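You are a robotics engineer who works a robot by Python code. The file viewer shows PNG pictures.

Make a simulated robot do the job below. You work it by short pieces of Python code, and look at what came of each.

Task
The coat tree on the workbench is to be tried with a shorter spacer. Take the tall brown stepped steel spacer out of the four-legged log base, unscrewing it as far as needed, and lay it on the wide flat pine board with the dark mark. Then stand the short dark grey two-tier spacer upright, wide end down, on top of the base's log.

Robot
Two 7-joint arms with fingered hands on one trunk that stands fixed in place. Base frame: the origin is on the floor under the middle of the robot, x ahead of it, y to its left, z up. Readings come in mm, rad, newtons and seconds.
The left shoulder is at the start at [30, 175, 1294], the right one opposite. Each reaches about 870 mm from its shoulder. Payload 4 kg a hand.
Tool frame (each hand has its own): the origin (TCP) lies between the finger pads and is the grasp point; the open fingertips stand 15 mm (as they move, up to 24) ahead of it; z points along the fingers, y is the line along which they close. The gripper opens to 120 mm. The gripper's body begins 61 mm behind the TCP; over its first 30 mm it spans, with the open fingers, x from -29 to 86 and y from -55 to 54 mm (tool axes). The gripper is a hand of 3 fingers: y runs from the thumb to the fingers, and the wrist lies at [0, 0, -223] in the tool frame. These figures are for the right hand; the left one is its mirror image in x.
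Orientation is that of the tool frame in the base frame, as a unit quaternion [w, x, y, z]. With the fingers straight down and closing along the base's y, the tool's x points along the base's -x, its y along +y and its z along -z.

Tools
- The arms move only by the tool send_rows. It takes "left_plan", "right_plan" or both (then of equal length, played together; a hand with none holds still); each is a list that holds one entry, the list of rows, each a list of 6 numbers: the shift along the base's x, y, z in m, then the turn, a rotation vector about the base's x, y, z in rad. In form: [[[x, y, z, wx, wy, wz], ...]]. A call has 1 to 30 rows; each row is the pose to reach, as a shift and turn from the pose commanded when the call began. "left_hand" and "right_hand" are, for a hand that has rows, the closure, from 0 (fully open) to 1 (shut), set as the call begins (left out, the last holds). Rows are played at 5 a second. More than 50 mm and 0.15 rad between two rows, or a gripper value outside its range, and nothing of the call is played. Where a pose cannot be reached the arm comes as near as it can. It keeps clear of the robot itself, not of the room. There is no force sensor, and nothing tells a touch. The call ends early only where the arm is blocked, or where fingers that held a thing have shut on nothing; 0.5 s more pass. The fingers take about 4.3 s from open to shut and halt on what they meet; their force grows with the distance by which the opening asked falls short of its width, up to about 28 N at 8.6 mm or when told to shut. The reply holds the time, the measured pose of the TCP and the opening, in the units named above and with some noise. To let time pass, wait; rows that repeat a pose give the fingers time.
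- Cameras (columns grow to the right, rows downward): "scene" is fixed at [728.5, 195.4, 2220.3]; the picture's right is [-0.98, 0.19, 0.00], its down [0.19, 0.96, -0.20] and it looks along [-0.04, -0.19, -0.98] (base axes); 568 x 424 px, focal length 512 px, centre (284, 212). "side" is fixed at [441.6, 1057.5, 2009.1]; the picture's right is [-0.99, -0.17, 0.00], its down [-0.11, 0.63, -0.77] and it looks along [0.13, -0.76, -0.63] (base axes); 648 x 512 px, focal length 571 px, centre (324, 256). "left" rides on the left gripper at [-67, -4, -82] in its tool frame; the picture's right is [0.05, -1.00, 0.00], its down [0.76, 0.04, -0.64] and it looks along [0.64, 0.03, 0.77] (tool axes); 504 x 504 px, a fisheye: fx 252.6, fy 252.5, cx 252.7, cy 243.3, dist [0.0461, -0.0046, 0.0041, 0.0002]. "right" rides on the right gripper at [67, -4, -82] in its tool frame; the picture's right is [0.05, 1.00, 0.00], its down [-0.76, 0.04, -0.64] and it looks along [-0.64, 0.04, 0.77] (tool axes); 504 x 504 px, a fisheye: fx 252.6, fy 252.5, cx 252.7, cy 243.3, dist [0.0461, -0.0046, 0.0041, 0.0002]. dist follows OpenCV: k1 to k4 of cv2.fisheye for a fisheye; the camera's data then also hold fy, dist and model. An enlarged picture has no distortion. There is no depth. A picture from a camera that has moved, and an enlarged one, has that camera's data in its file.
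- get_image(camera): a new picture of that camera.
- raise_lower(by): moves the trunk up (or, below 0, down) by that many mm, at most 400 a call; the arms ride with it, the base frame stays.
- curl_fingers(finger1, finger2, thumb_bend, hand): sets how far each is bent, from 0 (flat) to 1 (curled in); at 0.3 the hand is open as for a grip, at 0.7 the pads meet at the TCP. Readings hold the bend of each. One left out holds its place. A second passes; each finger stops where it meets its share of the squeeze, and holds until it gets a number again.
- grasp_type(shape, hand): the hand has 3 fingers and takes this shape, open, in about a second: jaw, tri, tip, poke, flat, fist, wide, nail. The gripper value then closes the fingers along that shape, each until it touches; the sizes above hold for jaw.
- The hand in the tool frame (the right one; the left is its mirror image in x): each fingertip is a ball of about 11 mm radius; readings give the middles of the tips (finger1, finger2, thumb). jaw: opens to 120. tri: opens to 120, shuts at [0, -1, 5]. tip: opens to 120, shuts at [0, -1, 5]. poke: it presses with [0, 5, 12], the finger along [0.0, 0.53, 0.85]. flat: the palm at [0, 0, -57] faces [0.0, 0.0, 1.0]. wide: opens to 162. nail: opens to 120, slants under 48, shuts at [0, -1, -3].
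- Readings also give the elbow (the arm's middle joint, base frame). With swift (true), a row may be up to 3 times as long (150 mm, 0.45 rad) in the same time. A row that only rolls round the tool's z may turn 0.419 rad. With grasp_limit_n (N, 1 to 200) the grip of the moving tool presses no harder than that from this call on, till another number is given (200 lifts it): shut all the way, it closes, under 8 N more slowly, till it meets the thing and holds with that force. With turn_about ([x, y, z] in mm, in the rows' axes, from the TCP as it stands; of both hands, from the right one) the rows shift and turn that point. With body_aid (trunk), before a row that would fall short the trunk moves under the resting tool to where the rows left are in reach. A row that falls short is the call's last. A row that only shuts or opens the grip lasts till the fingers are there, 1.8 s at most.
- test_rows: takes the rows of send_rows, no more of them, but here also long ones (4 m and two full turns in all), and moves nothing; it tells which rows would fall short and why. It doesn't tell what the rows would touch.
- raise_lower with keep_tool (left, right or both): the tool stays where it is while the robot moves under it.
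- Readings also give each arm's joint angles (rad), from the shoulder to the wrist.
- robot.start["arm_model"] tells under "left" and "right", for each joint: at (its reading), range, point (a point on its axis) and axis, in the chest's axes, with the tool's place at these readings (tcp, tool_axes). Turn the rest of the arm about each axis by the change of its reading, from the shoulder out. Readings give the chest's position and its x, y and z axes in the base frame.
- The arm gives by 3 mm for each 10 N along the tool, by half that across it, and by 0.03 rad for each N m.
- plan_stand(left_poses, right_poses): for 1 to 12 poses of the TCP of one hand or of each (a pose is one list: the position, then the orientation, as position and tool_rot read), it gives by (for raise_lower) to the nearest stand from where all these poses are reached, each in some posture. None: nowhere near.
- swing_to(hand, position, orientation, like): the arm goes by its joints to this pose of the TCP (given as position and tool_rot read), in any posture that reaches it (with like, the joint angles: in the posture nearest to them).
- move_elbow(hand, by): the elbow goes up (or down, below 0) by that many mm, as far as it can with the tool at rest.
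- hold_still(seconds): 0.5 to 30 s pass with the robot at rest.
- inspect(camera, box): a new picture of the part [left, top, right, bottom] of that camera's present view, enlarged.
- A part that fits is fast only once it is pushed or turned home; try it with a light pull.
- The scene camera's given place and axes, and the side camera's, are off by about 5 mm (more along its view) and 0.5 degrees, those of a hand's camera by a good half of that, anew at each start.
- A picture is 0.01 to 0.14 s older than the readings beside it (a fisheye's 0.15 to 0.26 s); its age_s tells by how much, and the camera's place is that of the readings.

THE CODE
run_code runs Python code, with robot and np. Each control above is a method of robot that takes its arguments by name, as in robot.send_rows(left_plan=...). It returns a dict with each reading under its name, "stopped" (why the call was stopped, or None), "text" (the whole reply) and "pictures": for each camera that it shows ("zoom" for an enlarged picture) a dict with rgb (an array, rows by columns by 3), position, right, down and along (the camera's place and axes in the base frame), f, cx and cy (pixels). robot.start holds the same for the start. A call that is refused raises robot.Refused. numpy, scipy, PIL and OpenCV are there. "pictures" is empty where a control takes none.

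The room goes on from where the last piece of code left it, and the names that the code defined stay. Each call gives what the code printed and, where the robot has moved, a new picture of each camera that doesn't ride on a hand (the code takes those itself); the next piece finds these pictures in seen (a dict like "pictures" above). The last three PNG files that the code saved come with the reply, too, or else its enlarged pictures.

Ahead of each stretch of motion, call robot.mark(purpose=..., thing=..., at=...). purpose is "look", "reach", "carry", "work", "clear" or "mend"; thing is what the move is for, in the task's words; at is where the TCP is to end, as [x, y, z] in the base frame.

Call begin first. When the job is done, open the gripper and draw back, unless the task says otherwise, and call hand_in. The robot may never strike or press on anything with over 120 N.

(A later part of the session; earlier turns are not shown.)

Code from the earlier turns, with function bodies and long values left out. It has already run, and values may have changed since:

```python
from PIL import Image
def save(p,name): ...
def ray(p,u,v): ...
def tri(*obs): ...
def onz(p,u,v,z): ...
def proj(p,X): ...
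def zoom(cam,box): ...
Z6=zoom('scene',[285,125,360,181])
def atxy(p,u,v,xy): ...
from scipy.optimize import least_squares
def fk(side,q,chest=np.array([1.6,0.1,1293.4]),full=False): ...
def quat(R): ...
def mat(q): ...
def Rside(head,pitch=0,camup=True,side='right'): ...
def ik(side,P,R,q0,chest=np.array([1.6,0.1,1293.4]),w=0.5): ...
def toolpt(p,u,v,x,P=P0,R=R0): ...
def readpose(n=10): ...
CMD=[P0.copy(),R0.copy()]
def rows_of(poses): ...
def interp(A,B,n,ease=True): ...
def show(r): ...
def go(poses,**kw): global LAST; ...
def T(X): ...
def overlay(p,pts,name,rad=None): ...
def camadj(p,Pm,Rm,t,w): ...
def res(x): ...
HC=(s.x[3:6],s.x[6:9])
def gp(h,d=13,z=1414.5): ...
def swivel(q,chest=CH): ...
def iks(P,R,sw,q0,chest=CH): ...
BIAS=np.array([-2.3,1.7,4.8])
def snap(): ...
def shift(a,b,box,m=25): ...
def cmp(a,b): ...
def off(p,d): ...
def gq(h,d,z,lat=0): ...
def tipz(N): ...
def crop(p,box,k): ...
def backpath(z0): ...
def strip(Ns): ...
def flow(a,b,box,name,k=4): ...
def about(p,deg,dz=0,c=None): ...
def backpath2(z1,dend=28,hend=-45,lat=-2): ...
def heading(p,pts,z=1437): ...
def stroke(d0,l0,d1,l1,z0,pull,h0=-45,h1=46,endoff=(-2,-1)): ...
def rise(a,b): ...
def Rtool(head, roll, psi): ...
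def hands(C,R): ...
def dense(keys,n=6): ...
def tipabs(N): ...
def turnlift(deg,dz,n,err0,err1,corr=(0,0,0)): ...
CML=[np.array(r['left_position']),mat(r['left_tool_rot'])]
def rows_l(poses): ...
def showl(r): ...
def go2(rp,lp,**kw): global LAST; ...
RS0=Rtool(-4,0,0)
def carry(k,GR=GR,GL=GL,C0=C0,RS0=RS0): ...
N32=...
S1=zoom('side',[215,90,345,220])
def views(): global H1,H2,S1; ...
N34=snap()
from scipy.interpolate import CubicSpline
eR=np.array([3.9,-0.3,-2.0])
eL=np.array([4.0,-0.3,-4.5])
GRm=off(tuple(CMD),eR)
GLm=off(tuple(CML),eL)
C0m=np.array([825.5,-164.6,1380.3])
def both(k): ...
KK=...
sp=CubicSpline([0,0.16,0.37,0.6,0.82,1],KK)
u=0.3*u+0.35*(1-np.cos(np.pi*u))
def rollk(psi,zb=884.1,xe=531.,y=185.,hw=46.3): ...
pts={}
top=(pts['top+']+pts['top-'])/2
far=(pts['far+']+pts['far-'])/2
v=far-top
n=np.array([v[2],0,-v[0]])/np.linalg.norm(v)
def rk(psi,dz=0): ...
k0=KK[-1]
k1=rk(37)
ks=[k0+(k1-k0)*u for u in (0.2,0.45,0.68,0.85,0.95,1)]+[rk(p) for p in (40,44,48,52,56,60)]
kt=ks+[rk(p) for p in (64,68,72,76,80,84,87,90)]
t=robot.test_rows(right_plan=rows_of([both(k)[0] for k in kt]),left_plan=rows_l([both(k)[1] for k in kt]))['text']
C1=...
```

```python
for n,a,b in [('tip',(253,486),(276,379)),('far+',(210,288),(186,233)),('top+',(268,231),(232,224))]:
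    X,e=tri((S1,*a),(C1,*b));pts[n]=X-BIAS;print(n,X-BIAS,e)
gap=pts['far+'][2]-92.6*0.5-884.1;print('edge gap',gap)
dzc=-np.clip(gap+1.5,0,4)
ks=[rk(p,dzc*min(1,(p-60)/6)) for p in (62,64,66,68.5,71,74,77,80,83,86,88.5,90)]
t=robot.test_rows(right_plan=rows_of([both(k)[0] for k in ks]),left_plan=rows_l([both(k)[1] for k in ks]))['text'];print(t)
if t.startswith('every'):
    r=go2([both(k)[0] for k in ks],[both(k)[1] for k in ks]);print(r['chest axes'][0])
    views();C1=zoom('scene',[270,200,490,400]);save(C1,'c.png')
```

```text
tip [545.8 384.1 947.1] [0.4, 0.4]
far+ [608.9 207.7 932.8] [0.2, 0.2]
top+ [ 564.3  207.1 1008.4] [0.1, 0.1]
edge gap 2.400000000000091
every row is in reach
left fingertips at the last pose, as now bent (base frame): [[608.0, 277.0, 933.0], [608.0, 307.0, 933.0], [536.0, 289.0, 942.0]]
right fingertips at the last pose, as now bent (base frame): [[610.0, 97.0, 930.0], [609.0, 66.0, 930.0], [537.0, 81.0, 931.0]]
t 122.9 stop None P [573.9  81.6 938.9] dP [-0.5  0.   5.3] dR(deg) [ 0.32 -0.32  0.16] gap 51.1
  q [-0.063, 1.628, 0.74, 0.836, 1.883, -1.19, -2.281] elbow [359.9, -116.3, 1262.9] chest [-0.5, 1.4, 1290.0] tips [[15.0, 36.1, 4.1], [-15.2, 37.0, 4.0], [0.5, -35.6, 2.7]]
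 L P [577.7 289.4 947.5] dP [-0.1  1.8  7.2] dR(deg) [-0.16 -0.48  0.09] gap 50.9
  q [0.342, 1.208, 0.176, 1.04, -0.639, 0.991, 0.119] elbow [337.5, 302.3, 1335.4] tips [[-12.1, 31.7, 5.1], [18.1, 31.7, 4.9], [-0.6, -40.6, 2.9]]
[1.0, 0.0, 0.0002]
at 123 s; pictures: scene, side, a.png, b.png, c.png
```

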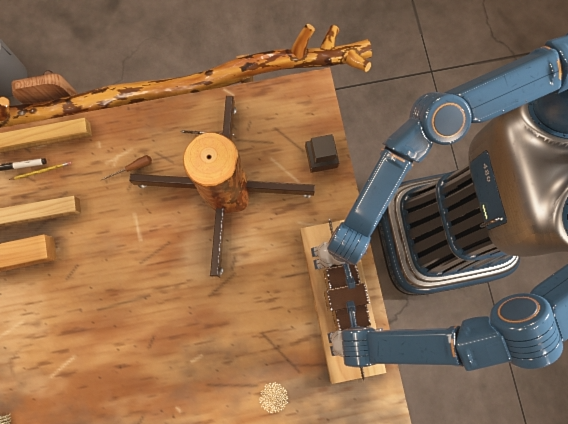

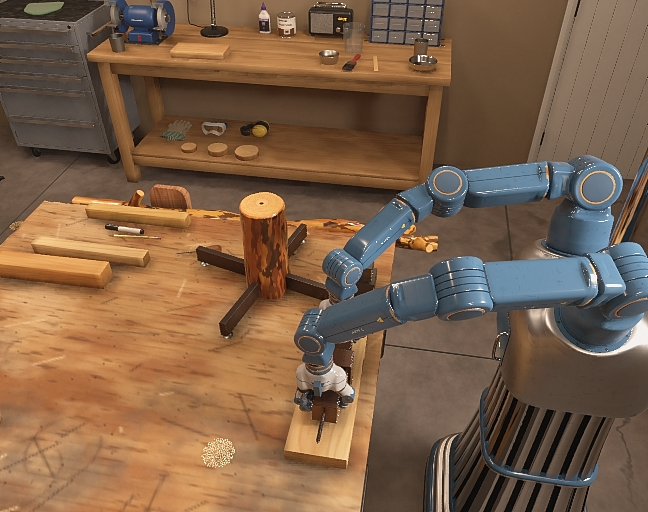

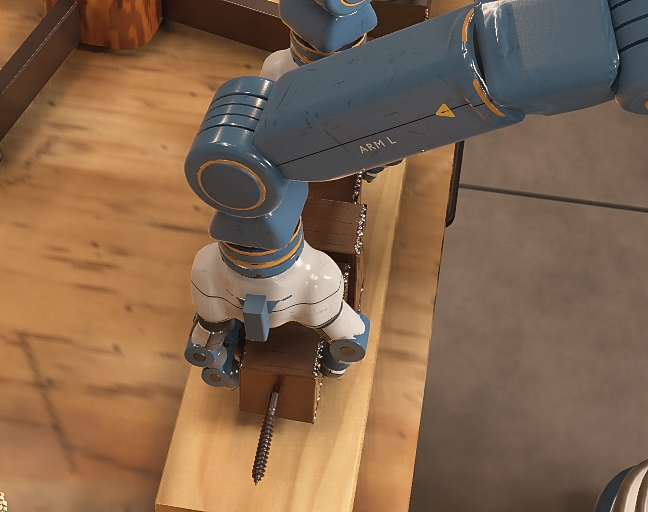

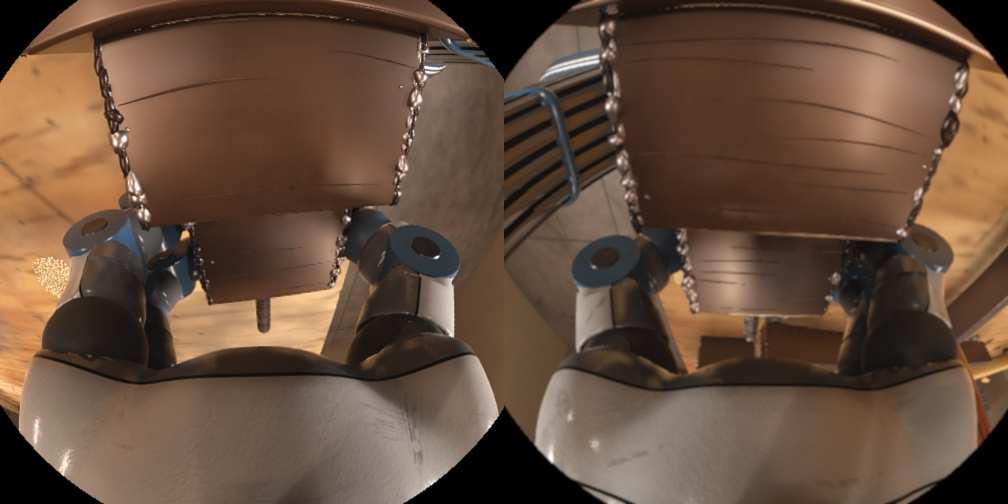

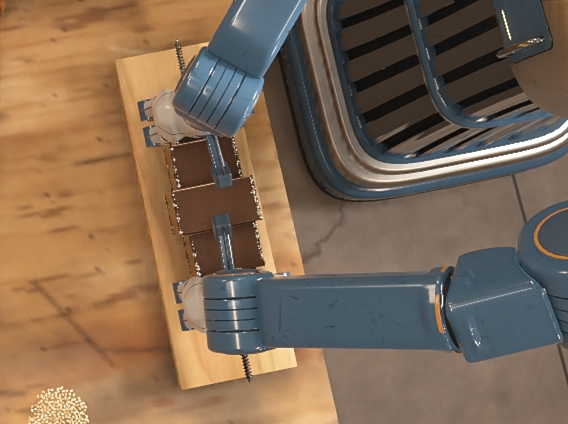

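```python
SH=np.array([546.1,-204.8,927.5]);RP=Rside(0,35,True)
PICK=(SH-[3,0,0],RP);PRE=off(PICK,-75*RP[:,2])
robot.mark(purpose='clear',thing='tall brown stepped steel spacer',at=[570.,80.,1040.])
cr=tuple(CMD);cl=tuple(CML)
zs=(1,2,3,4,5,12,28,52,80,105)
r=go2([off(cr,(-0.0012*z*z,-0.001*z*z,z)) for z in zs],[off(cl,(-0.0012*z*z,0.001*z*z,z)) for z in zs],right_hand=0.15,left_hand=0.0)
A=tuple(CMD);n=16
u=np.arange(1,n+1)/n;u=0.5*u+0.25*(1-np.cos(np.pi*u))
ctrl=np.array([460.,-170,1085])
rp=[((1-x)**2*A[0]+2*x*(1-x)*ctrl+x*x*PRE[0],R) for (P,R),x in zip(interp(A,PRE,n),u)]
lp=interp(CML,(np.array([470.,350,1180]),CML[1]),n)
PLACE=(np.array([822.,-165,1223]),RP)
t=robot.test_rows(right_plan=rows_of(rp+[PICK,off(PICK,(0,0,60)),(np.array([620.,-190,1180]),RP),(np.array([740.,-175,1262]),RP),off(PLACE,(0,0,30)),PLACE,off(PLACE,-90*RP[:,2])]))['text'];print(t)
C1=zoom('scene',[270,200,490,400]);S1=zoom('side',[250,310,450,470])
```

```text
t 125.4 stop None P [ 561.4   70.4 1038.9] dP [ 0.3 -0.2  0.3] dR(deg) [ 0.24  0.08 -0.08] gap 101.6
  q [-0.021, 1.393, 0.799, 1.089, 1.932, -1.292, -2.18] elbow [360.7, -157.4, 1333.9] chest [1.5, 0.3, 1290.0] tips [[15.9, 61.9, 5.0], [-14.8, 61.3, 4.4], [0.1, -62.8, 3.4]]
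 L P [ 564.4  299.6 1046.8] dP [-0.2  1.   1.5] dR(deg) [-0.15  0.01  0.17] gap 118.7
  q [0.323, 0.963, 0.19, 1.203, -0.588, 1.087, 0.113] elbow [307.8, 313.2, 1411.8] tips [[-14.8, 70.2, 4.9], [16.0, 70.2, 4.4], [0.3, -72.2, 3.5]]
every row is in reach
right fingertips at the last pose, as now bent (base frame): [[761.0, -228.0, 1285.0], [743.0, -227.0, 1260.0], [750.0, -103.0, 1273.0]]
at 125 s; pictures: scene, side, 387_zoom.png, 388_zoom.png
```

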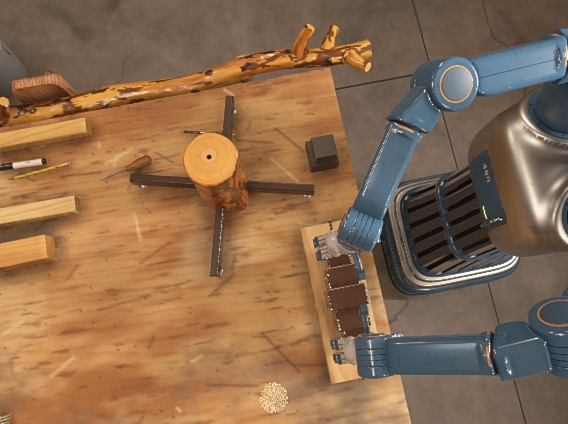

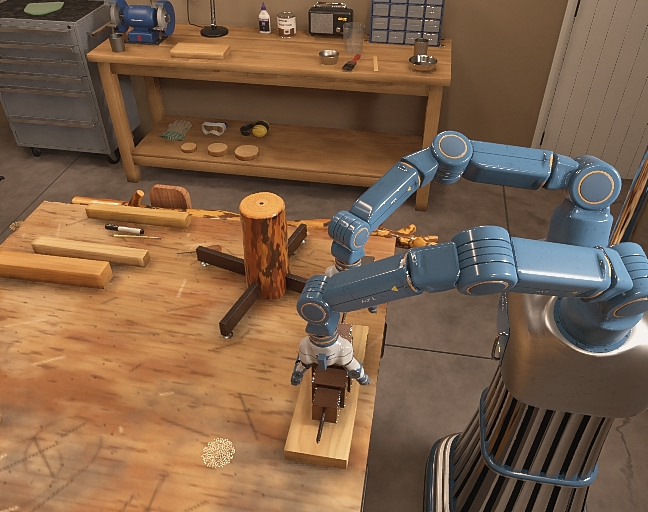

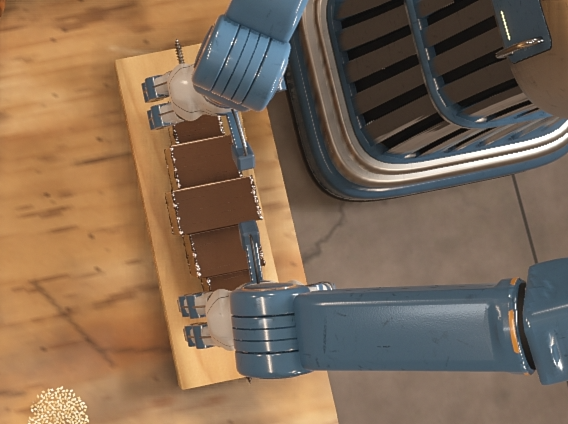

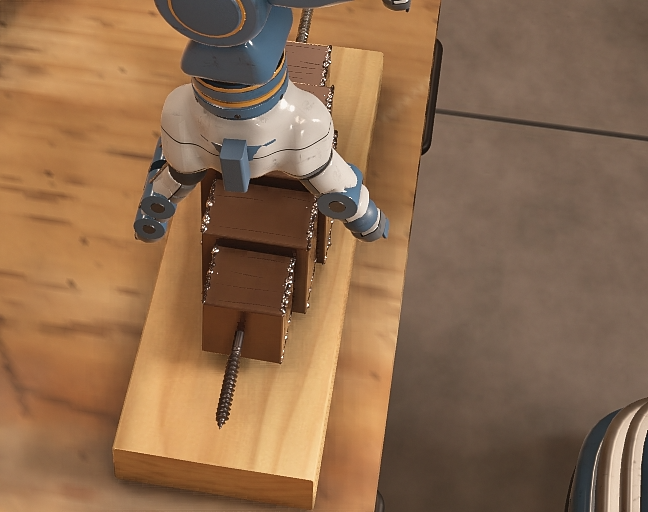

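```python
robot.mark(purpose='reach',thing='short dark grey two-tier spacer',at=list(map(float,PICK[0])))
r=go2(rp,lp)
H2=robot.get_image(camera='right')['pictures']['right'];S1=zoom('side',[325,215,445,310]);C1=zoom('scene',[285,105,405,195])
save(S1,'a.png');save(C1,'b.png');save(H2,'c.png')
```

```text
t 129.0 stop None P [ 483.6 -205.8  970.6] dP [ 1.9 -1.   0.1] dR(deg) [0.05 0.23 0.15] gap 101.6
  q [1.211, 1.438, 0.85, 2.281, -0.01, -1.117, 0.052] elbow [171.7, -464.0, 1205.0] chest [-0.8, 0.7, 1290.9] tips [[15.9, 61.9, 5.0], [-14.8, 61.3, 4.4], [0.1, -62.8, 3.4]]
 L P [ 468.4  351.8 1180.4] dP [-1.6  1.8  0.4] dR(deg) [-0.15  0.01  0.17] gap 118.6
  q [0.426, 0.497, 0.215, 1.562, -0.508, 1.157, 0.005] elbow [208.5, 336.9, 1527.1] tips [[-14.8, 70.2, 4.9], [16.0, 70.2, 4.4], [0.3, -72.2, 3.5]]
at 129 s; pictures: scene, side, a.png, b.png, c.png
```

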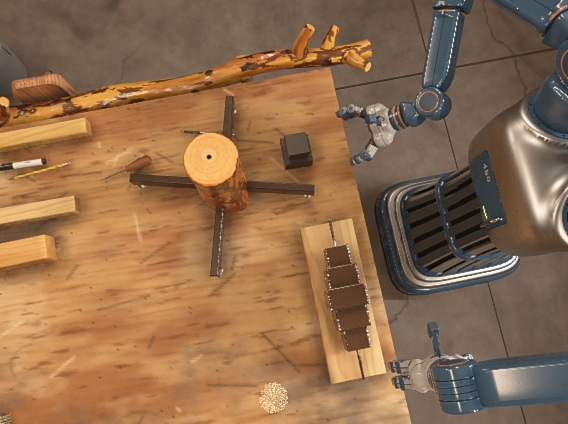

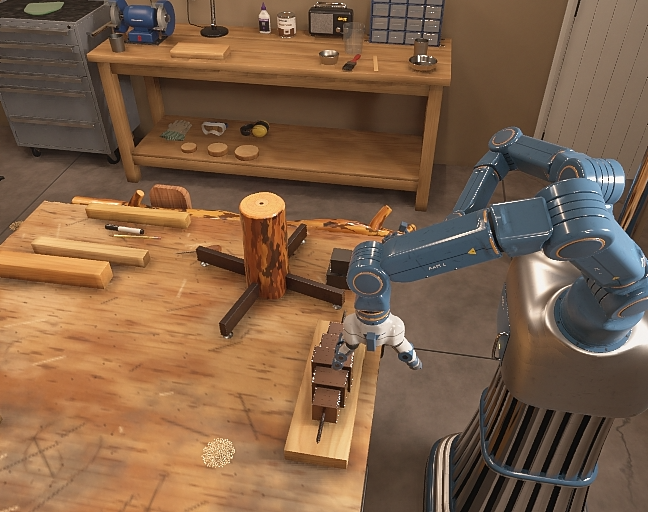

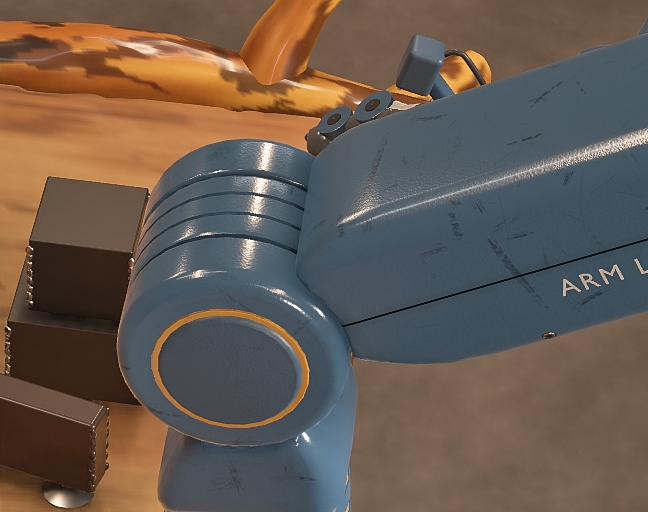

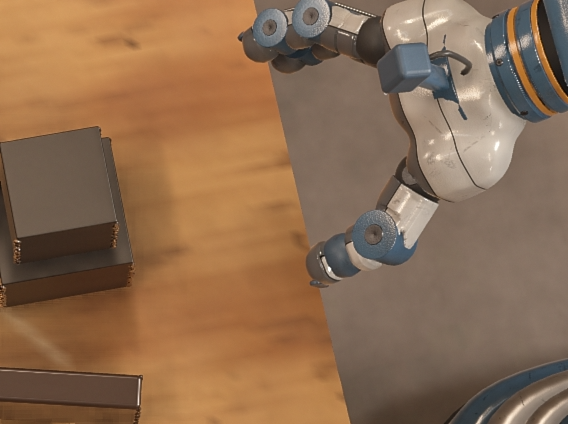

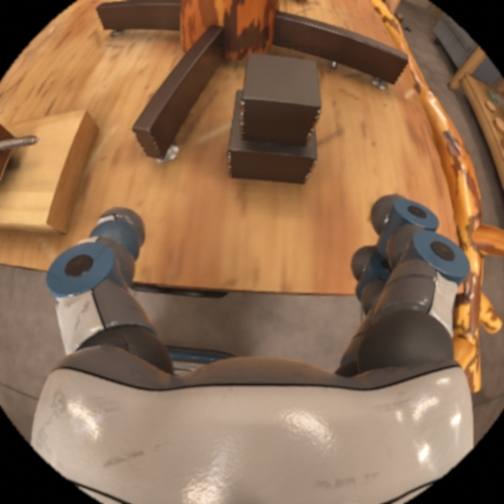

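```python
Z5b=zoom('side',[305,238,381,298]);Z6b=zoom('scene',[259,122,334,178]);HZ=zoom('right',[200,35,350,195])
print(rise(N32,snap())[1:])
```

```text
((2.0, -0.7, 0.87), (-0.0, 0.0, 0.99), (-0.0, 0.0, 0.84))
at 129 s; pictures: 399_zoom.png, 400_zoom.png, 401_zoom.png
```

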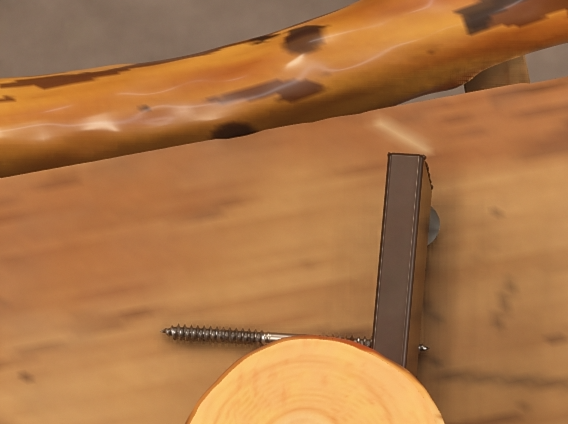

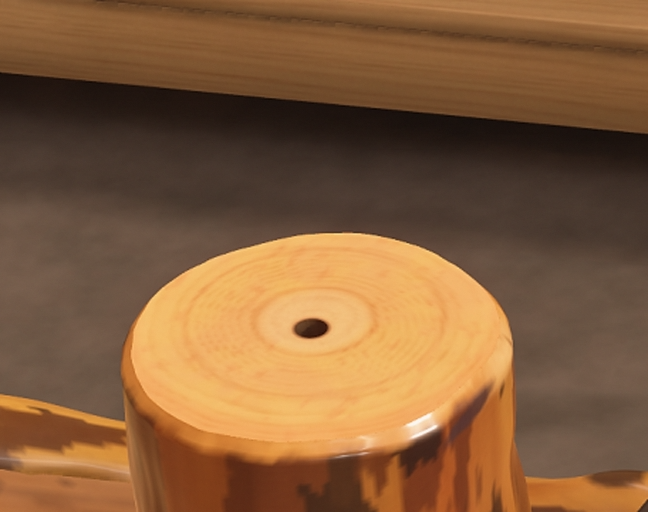

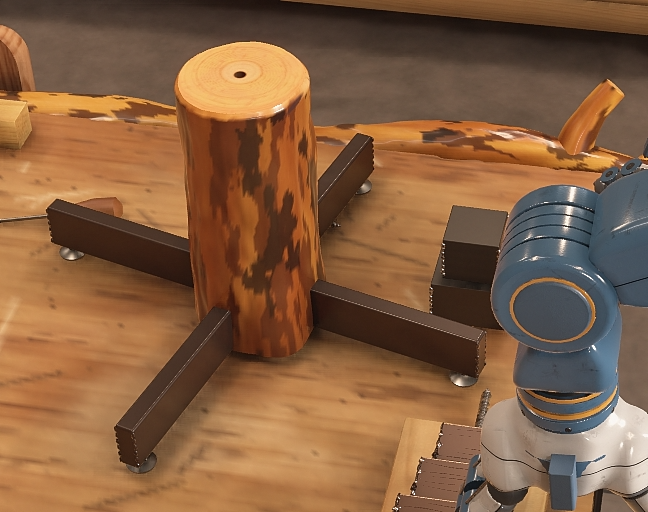

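```python
cs=[]
for b in [(232,252),(391,221),(359,70),(199,99)]:
    d=shift(Z6,Z6b,(b[0]-14,b[1]-14,b[0]+14,b[1]+14),40);cs.append(onz(Z6b,b[0]+d[0],b[1]+d[1],953.3)-BIAS);print(d,cs[-1])
cs=np.array(cs);print(cs.mean(0),[round(np.degrees(np.arctan2(*(cs[(i+1)%4]-cs[i])[[1,0]]))%90,1) for i in range(4)])
Pm=np.array(r['right_position']);Rm=mat(r['right_tool_rot'])
save(Z5b,'a.png');overlay(Z6b,cs+BIAS,'b.png');overlay(camadj(HZ,Pm,Rm,*HC),cs,'c.png')
print(proj(camadj(HZ,Pm,Rm,*HC),cs)*2)
```

```text
(-9.4, 2.3, 0.81) [ 641.6 -197.8  948.5]
(4.9, 34.2, 0.54) [ 583.7 -186.   948.5]
(-4.7, 4.4, 0.96) [ 584.4 -252.3  948.5]
(-37.1, 28.0, 0.95) [ 653.1 -246.6  948.5]
[ 615.7   -220.675  948.5  ] [np.float64(78.5), np.float64(0.6), np.float64(4.7), np.float64(13.3)]
[[381.28548253 263.20994643]
 [283.82814611 558.87554811]
 [744.06670997 585.91263868]
 [688.20110916 232.91270228]]
at 129 s; pictures: a.png, b.png, c.png
```

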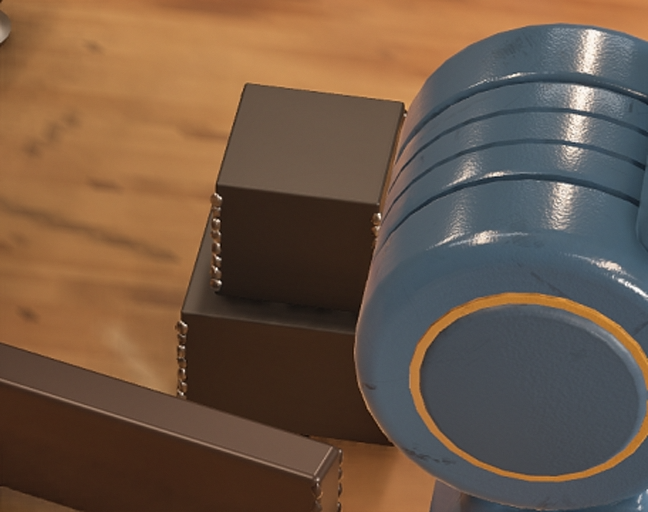

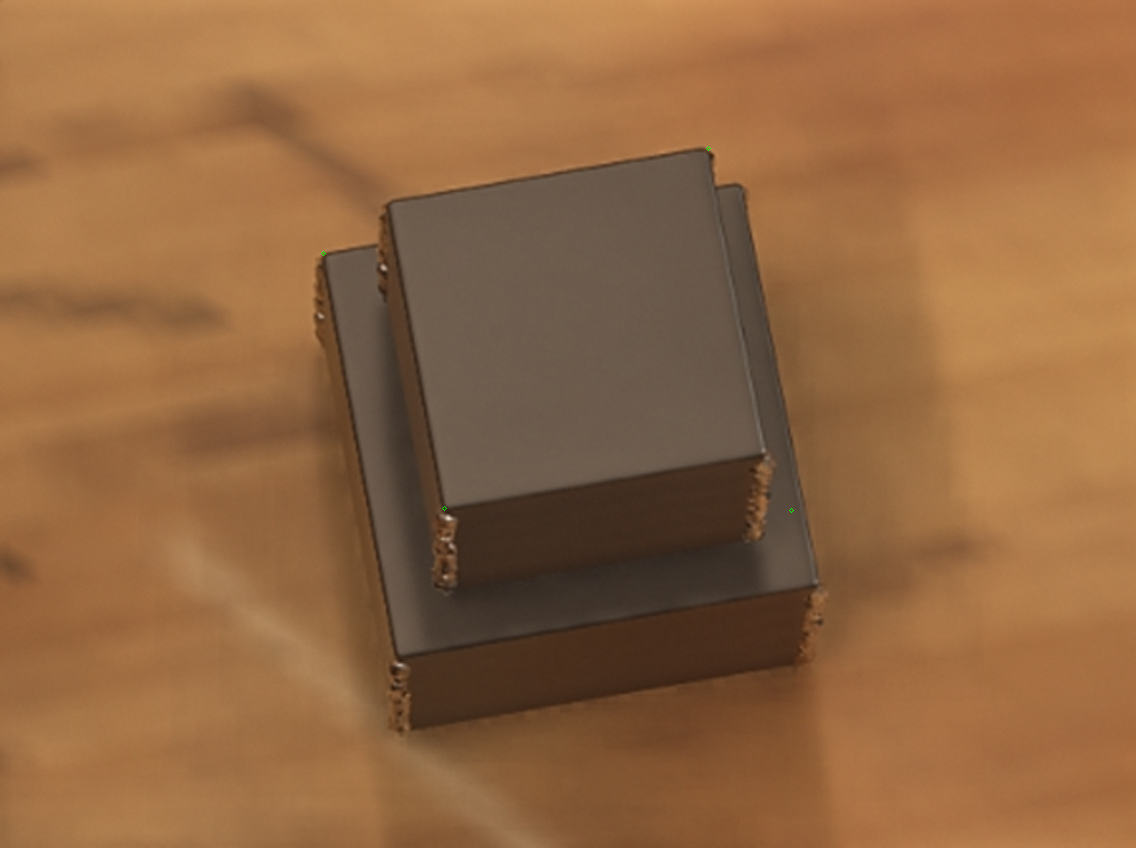

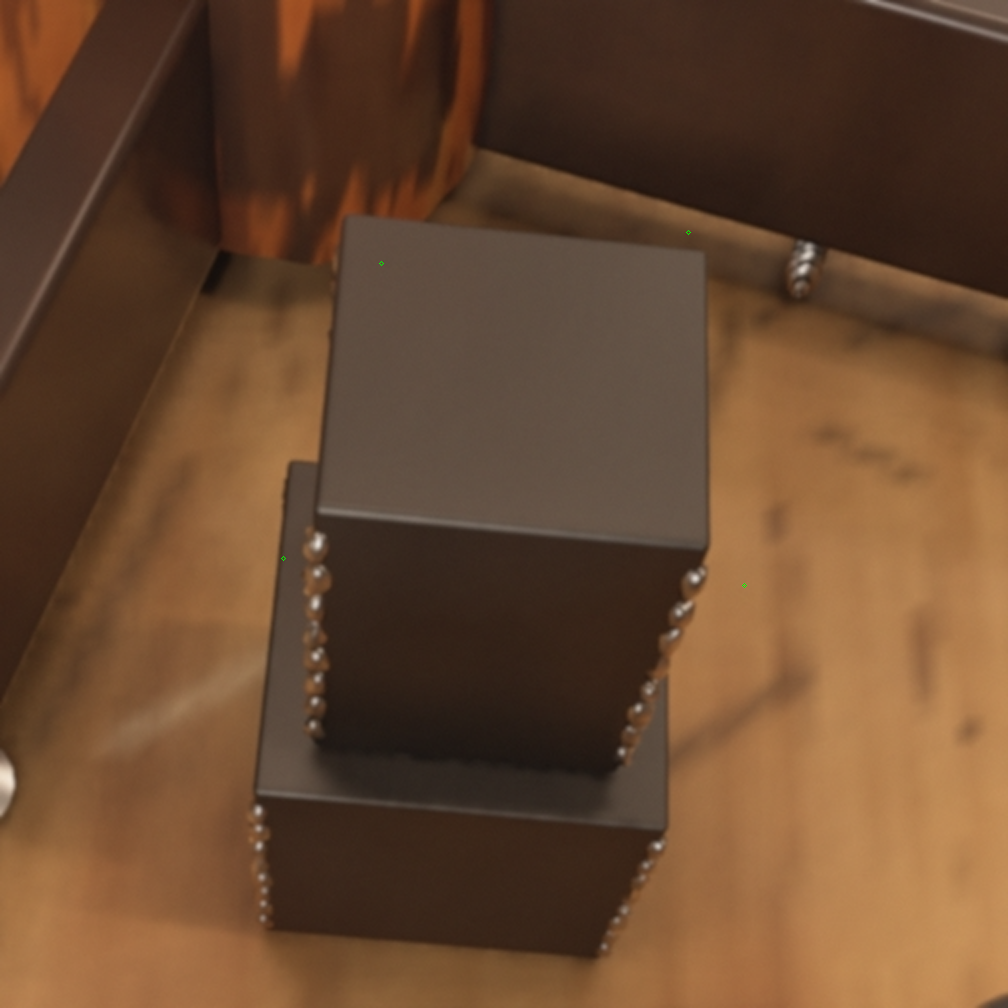

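```python
sc=[(222.5,254),(382.5,227),(355,74),(194,101)];hc=[(172,107.5),(158.5,255),(354,274),(352,126.5)]
cs=np.array([onz(Z6b,*b,953.3)-BIAS for b in sc]);print(cs,cs.mean(0))
print(tri((Z5b,217,184),(Z6b,*sc[0])),tri((Z5b,246,83),(Z6b,*sc[3])))
HA=camadj(HZ,Pm,Rm,*HC)
for cam in (HZ,HA):
    def res(x):
        c,s_=np.cos(x[3]),np.sin(x[3]);Q=np.array([[c,-s_,0],[s_,c,0],[0,0,1]])
        M=np.array([(27.7,27.7,0),(-27.7,27.7,0),(-27.7,-27.7,0),(27.7,-27.7,0),(-37.7,37.7,-50.5),(-37.7,-37.7,-50.5),(-37.7,37.7,-100),(-37.7,-37.7,-100),(37.7,37.7,-50.5)])
        return (proj(cam,M@Q.T+x[:3])-np.array(hc+[(128.5,396),(333,415),(134,464),(300,478),(145,230.5)])).ravel()
    s_=least_squares(res,np.r_[cs.mean(0),0]);print(s_.x.round(3),np.abs(s_.fun).max())
for n,a,b in [('f dist',(334,118),(270,27)),('f mid',(373,105),(311,15))]:
    X,e=tri((S1,*a),(C1,*b));print(n,e,'tool',T(X-BIAS))
```

```text
[[ 641.6 -197.9  948.5]
 [ 586.1 -196.7  948.5]
 [ 584.1 -252.4  948.5]
 [ 640.4 -253.6  948.5]] [ 613.05 -225.15  948.5 ]
(array([ 639.2, -196.1,  953.7]), [0.1, 0.1]) (array([ 638.1, -251.7,  954. ]), [0.1, 0.1])
[ 6.16340e+02 -2.23748e+02  9.47445e+02 -3.50000e-02] 1.3746039252172295
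[ 6.15353e+02 -2.18693e+02  9.52810e+02 -3.10000e-02] 1.9768429557250897
f dist [0.0, 0.0] tool [ 22.   67.6 -10.1]
f mid [0.0, 0.0] tool [ 21.3  64.7 -34.4]
at 129 s; pictures: none, as the robot has not moved
```

```python
RP=Rside(-1.7,35,True);PICK=(np.array([612.5,-219,931.5]),RP)
robot.mark(purpose='reach',thing='short dark grey two-tier spacer',at=list(map(float,PICK[0])))
A=tuple(CMD);n=9;u=np.arange(1,n+1)/n;u=0.3*u+0.35*(1-np.cos(np.pi*u));ctrl=PICK[0]-65*RP[:,2]
rp=[((1-x)**2*A[0]+2*x*(1-x)*ctrl+x*x*PICK[0],R) for (P,R),x in zip(interp(A,PICK,n),u)]
r=go(rp,right_hand=0.25)
Z6c=zoom('scene',[259,122,334,178]);d=shift(Z6b,Z6c,(180,90,300,200),30);print(d)
H2=robot.get_image(camera='right')['pictures']['right'];save(H2,'a.png');save(Z6c,'b.png')
```

```text
t 131.3 stop None P [ 612.8 -218.7  932.7] dP [0.3 0.3 1.2] dR(deg) [-0.13 -0.18  0.21] gap 90.9
  q [0.993, 1.538, 0.904, 1.765, 0.106, -0.859, 0.01] elbow [235.2, -420.6, 1191.0] chest [-0.5, 0.7, 1290.6] tips [[15.9, 54.7, 5.5], [-14.8, 54.6, 4.8], [0.0, -57.2, 3.9]]
(0.0, 0.0, 0.99)
at 131 s; pictures: scene, side, a.png, b.png
```

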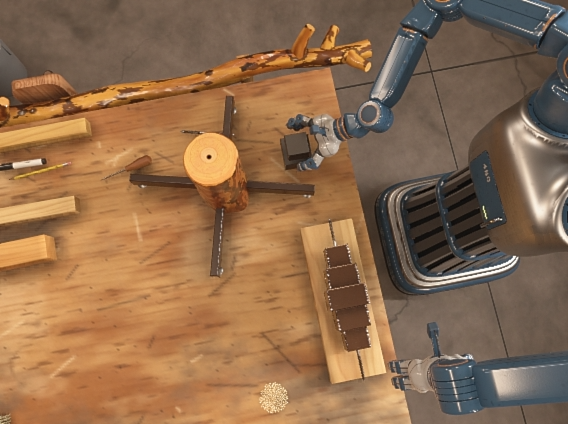

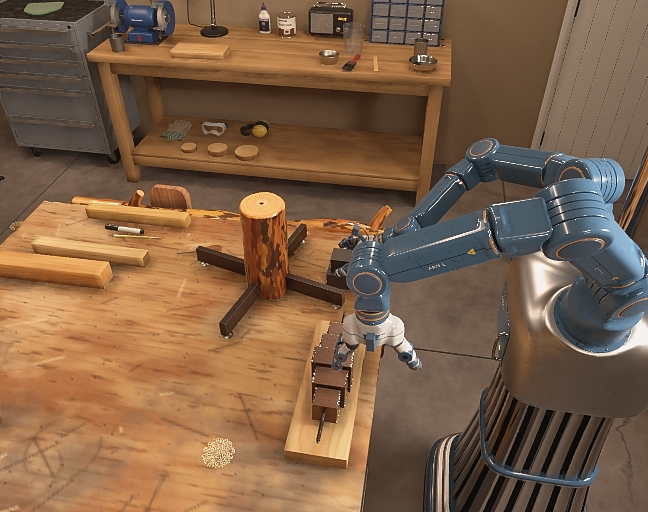

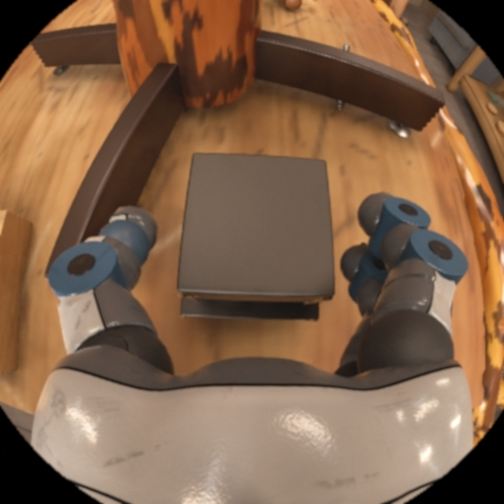

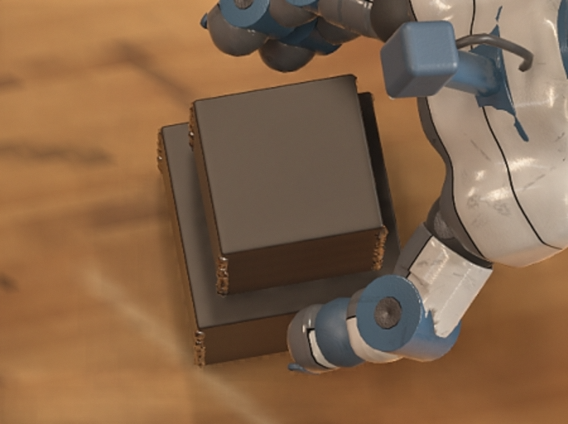

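```python
r=go([tuple(CMD)],right_hand=1.0)
Hg=robot.get_image(camera='right')['pictures']['right']
if 47<r['right_finger_gap']<57:
    robot.mark(purpose='carry',thing='short dark grey two-tier spacer',at=[822.,-164.,1225.])
    c=tuple(CMD)
    r=go([off(c,(0,0,z)) for z in (4,12,25,40)])
    H2=robot.get_image(camera='right')['pictures']['right'];d=shift(Hg,H2,(185,270,330,325),20);print('slip px',d)
    A=tuple(CMD);B=np.array([822.,-164,1254]);c1=np.array([605.,-215,1230]);c2=np.array([690.,-190,1320])
    n=20;u=np.arange(1,n+1)/n;u=0.2*u+0.4*(1-np.cos(np.pi*u))
    rp=[((1-x)**3*A[0]+3*x*(1-x)**2*c1+3*x*x*(1-x)*c2+x**3*B,RP) for x in u]
    print([p[0].round(0).tolist() for p in rp[7:]],max(np.linalg.norm(a[0]-b[0]) for a,b in zip([A]+rp,rp)))
    t=robot.test_rows(right_plan=rows_of(rp+[off(rp[-1],(0,0,-35))]))['text'];print(t)
    clear=all(p[0][0]<700 or p[0][2]>1245 for p in rp)
    if max(abs(d[0]),abs(d[1]))<8 and t.startswith('every') and clear:
        r=go(rp)
    H2=robot.get_image(camera='right')['pictures']['right'];print(shift(Hg,H2,(185,270,330,325),20))
    S1=zoom('side',[215,135,325,225]);C1=zoom('scene',[155,100,275,195]);save(S1,'a.png');save(C1,'b.png');save(H2,'c.png')
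```

```text
t 133.7 stop None P [ 613.6 -220.2  931.5] dP [ 1.1 -1.2  0. ] dR(deg) [-0.23 -0.18  0.16] gap 51.0
  q [0.99, 1.538, 0.902, 1.761, 0.105, -0.859, 0.012] elbow [235.1, -417.2, 1189.0] chest [1.2, -0.3, 1290.4] tips [[14.8, 35.3, 5.1], [-15.4, 35.9, 4.8], [-0.2, -36.6, 3.4]]
t 135.0 stop None P [ 613.3 -219.4  972. ] dP [ 0.8 -0.4  0.5] dR(deg) [-0.08 -0.02  0.37] gap 50.8
  q [0.979, 1.442, 0.932, 1.848, 0.199, -0.894, 0.003] elbow [241.3, -428.3, 1221.5] chest [1.5, -0.5, 1290.3] tips [[14.3, 36.5, 4.7], [-17.4, 34.9, 4.6], [-0.2, -36.6, 3.4]]
slip px (-2.7, 0.8, 0.94)
[[638.0, -208.0, 1184.0], [650.0, -204.0, 1212.0], [665.0, -200.0, 1234.0], [682.0, -195.0, 1252.0], [701.0, -191.0, 1265.0], [721.0, -186.0, 1272.0], [741.0, -181.0, 1275.0], [760.0, -177.0, 1274.0], [778.0, -173.0, 1271.0], [794.0, -170.0, 1266.0], [807.0, -167.0, 1261.0], [816.0, -165.0, 1257.0], [822.0, -164.0, 1254.0]] 33.795800274839685
every row is in reach
right fingertips at the last pose, as now bent (base frame): [[832.0, -201.0, 1228.0], [815.0, -199.0, 1203.0], [825.0, -128.0, 1218.0]]
t 139.5 stop None P [ 822.1 -166.5 1253.8] dP [ 0.1 -2.5 -0.2] dR(deg) [-0.02  0.08 -0.25] gap 50.8
  q [0.286, 1.251, 1.133, 0.831, 1.234, -0.819, -0.878] elbow [348.5, -260.7, 1352.4] chest [1.7, 0.8, 1290.4] tips [[15.8, 36.0, 5.7], [-14.8, 35.6, 5.1], [-0.2, -36.6, 3.4]]
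(-0.2, -3.8, 0.7)
at 139 s; pictures: scene, side, a.png, b.png, c.png
```

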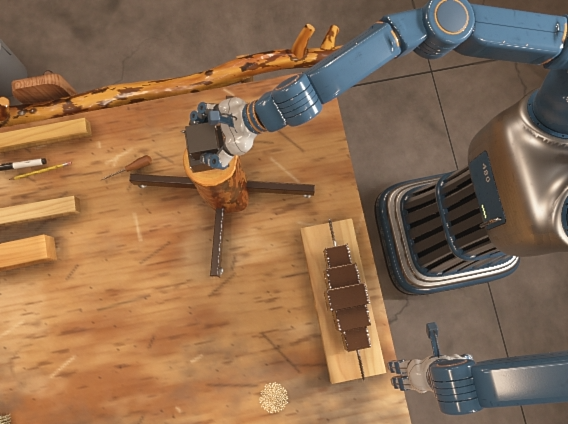

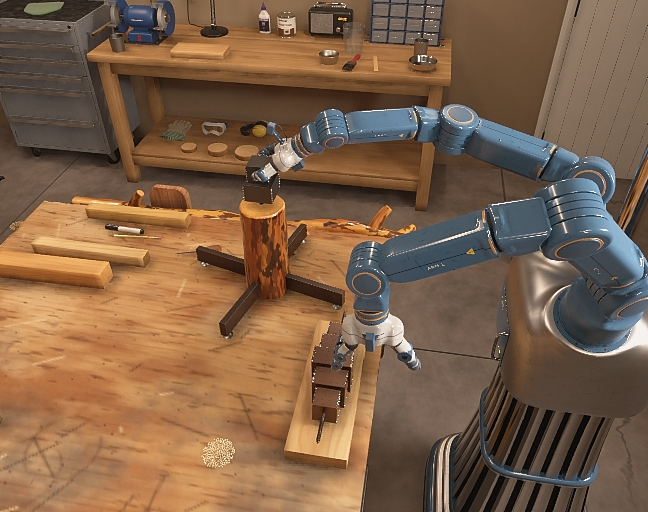

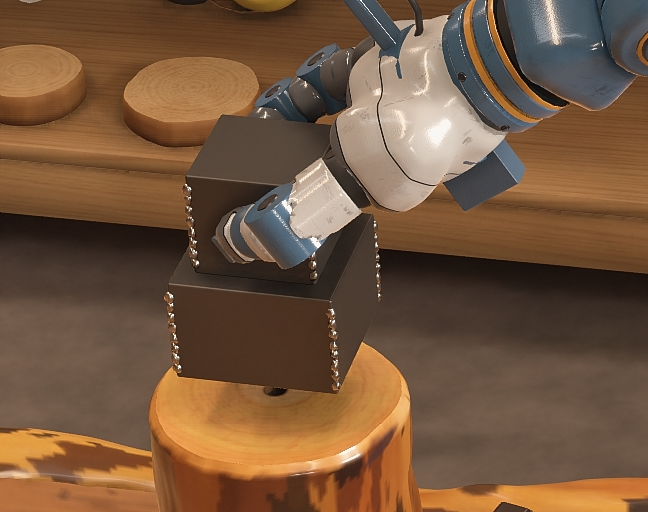

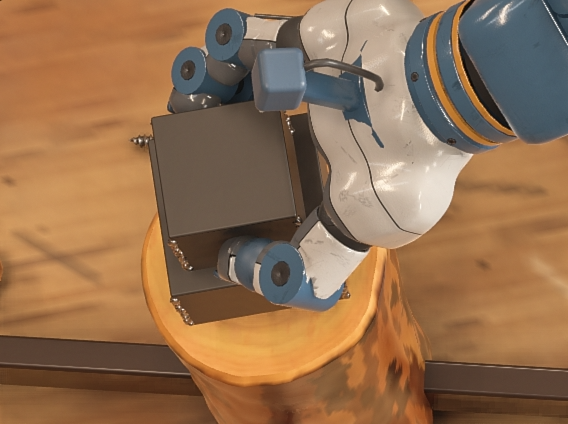

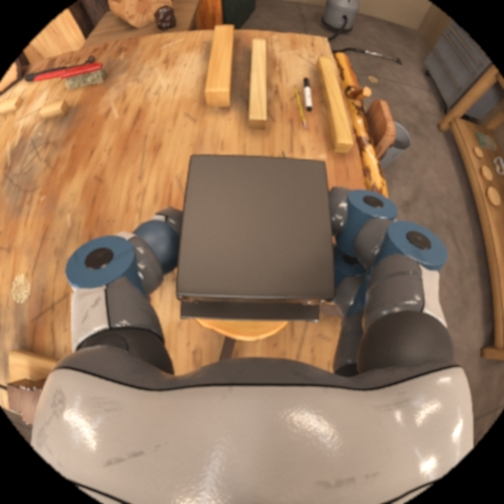

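```python
a1,e1_=tri((S1,186,177),(C1,170,238));a2,e2_=tri((S1,221,115),(C1,152,117));b1,e3_=tri((S1,178,376),(C1,191,325))
print(a1,e1_,a2,e2_,b1,e3_)
cen=(a1+a2)/2+[-27.7,0.8,0];gap=cen[2]-100-1148.7
outl=np.array([onz(N34['low'],*p,1148.7) for p in [(133,345),(505,335),(330,234),(300,438),(180,272),(460,268),(175,410),(450,402)]])
Am=np.c_[2*outl[:,:2],np.ones(len(outl))];sol=np.linalg.lstsq(Am,(outl[:,:2]**2).sum(1),rcond=None)[0];print('log centre',sol[:2],np.sqrt(sol[2]+sol[0]**2+sol[1]**2))
tgt=(sol[:2]+[821.8,-164.1])/2;dxy=tgt-cen[:2];print('centre',cen,'gap',gap,b1[2]-1148.7,'shift',dxy)
if 20<gap<38 and np.abs(dxy).max()<12:
    c=tuple(CMD);D=gap+3
    r=go([off(c,np.r_[dxy*k,-D*u]) for k,u in ((0.4,0.18),(0.8,0.42),(1,0.64),(1,0.8),(1,0.9),(1,0.96),(1,1))]);print(r['chest axes'][0])
    S2=zoom('side',[215,135,325,225]);C2=zoom('scene',[155,100,275,195]);save(S2,'a.png');save(C2,'b.png')
```

```text
[ 847.4 -138.2 1275.8] [0.6, 0.6] [ 846.7 -194.2 1275.6] [0.3, 0.3] [ 857.4 -129.1 1175.8] [0.4, 0.4]
log centre [ 819.49718104 -161.92646343] 57.39919957155967
centre [ 819.35 -165.4  1275.7 ] gap 26.999999999999773 27.09999999999991 shift [1.29859052 2.38676828]
t 141.1 stop None P [ 823.5 -162.5 1225.8] dP [ 0.2 -0.9  1.8] dR(deg) [-0.17 -0.02 -0.2 ] gap 50.8
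  q [0.295, 1.288, 1.101, 0.841, 1.194, -0.778, -0.831] elbow [347.3, -260.8, 1343.0] chest [1.4, 0.8, 1290.4] tips [[15.8, 36.0, 5.7], [-14.8, 35.6, 5.1], [-0.2, -36.6, 3.4]]
[1.0, 0.0, -0.0012]
at 141 s; pictures: scene, side, a.png, b.png
```

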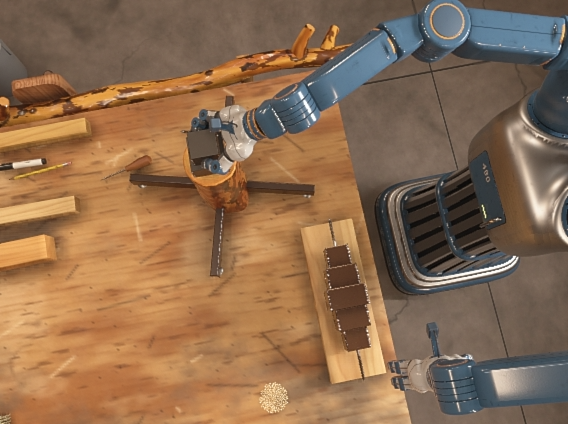

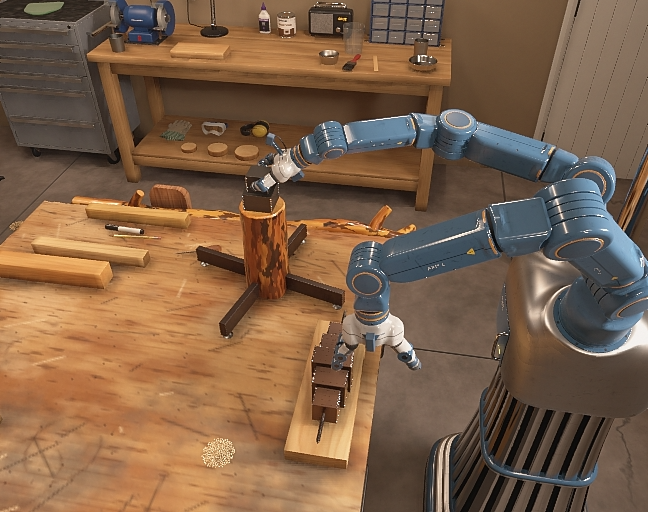

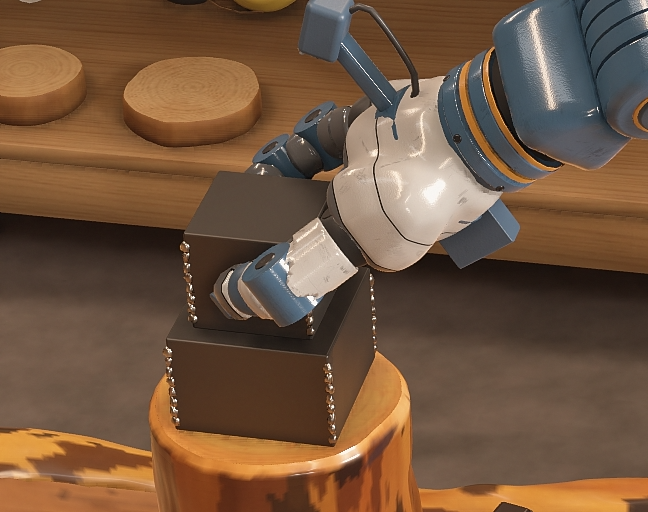

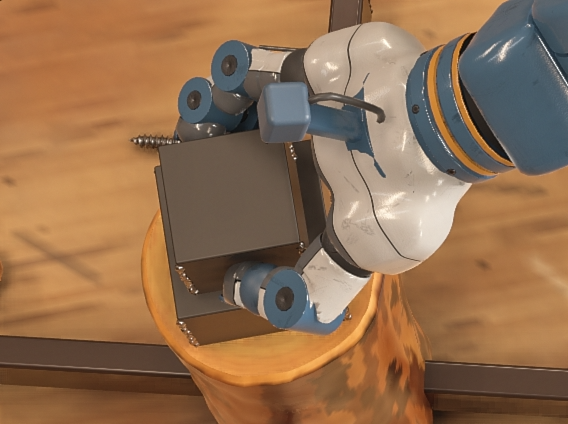

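```python
b1,e=tri((S2,177,429),(C2,197,346));print(b1,e,tri((S2,184,233),(C2,177,263)))
if b1[2]-1148.7<1.5:
    c=tuple(CMD);zt=c[1][:,2]
    robot.mark(purpose='clear',thing='short dark grey two-tier spacer',at=list(map(float,c[0]-180*zt)))
    r=go([off(c,-d*zt) for d in (0,0,0,1,4,12,30,58,92,126,154,172,180)],right_hand=0.0)
    F1=zoom('side',[180,150,400,350]);F2=zoom('scene',[120,80,420,400]);F3=robot.get_image(camera='scene')['pictures']['scene']
    save(F1,'a.png');save(F2,'b.png')
    Image.fromarray(np.clip(3*np.abs(F3['rgb'].astype(int)-robot.start['pictures']['scene']['rgb'].astype(int)),0,255).astype(np.uint8)).save('c.png')
```

```text
[ 859.8 -126.8 1147.6] [0.4, 0.4] (array([ 849.9, -135.8, 1248.4]), [0.4, 0.4])
t 145.6 stop None P [ 675.5 -156.4 1325.3] dP [-0.4  0.8 -1.9] dR(deg) [-0.12  0.08 -0.3 ] gap 119.4
  q [0.602, 0.873, 1.262, 1.627, 1.203, -1.012, -0.433] elbow [265.9, -358.0, 1443.4] chest [0.8, 0.3, 1289.6] tips [[15.3, 70.5, 3.8], [-15.4, 70.5, 4.9], [-0.7, -71.5, 2.6]]
at 146 s; pictures: scene, side, a.png, b.png, c.png
```

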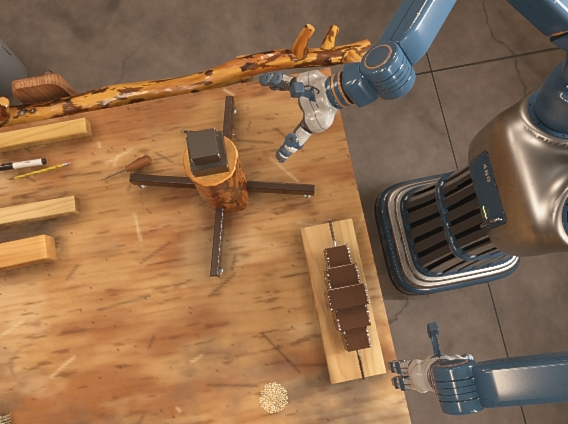

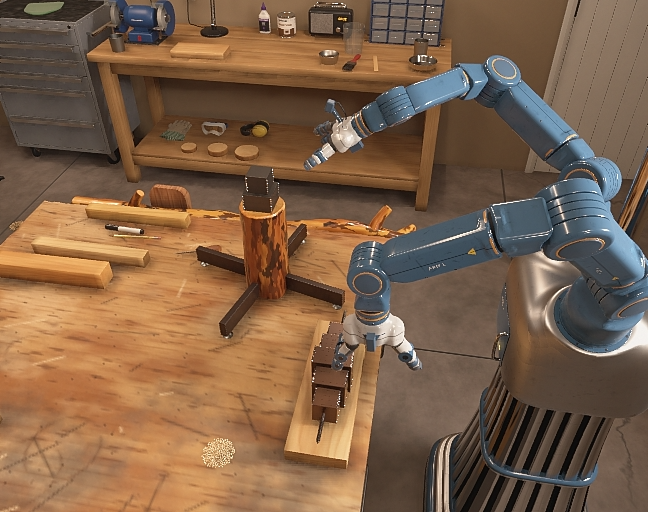

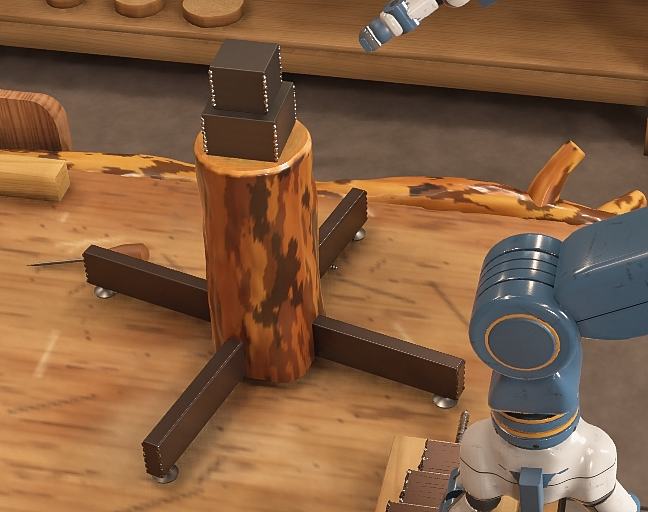

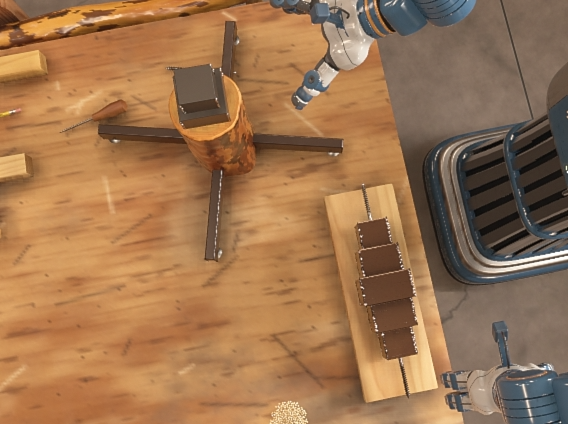

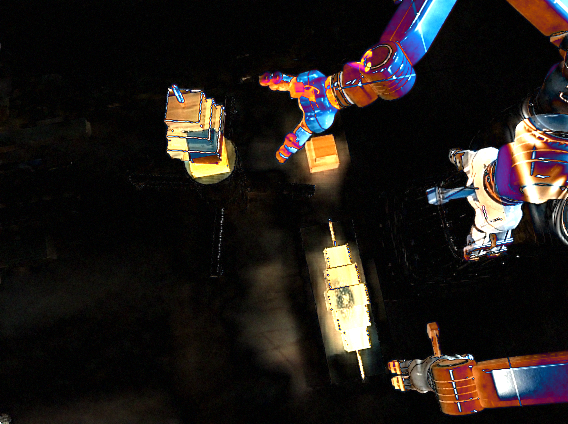

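Request:
hand_in()

```text
Handed in.
```

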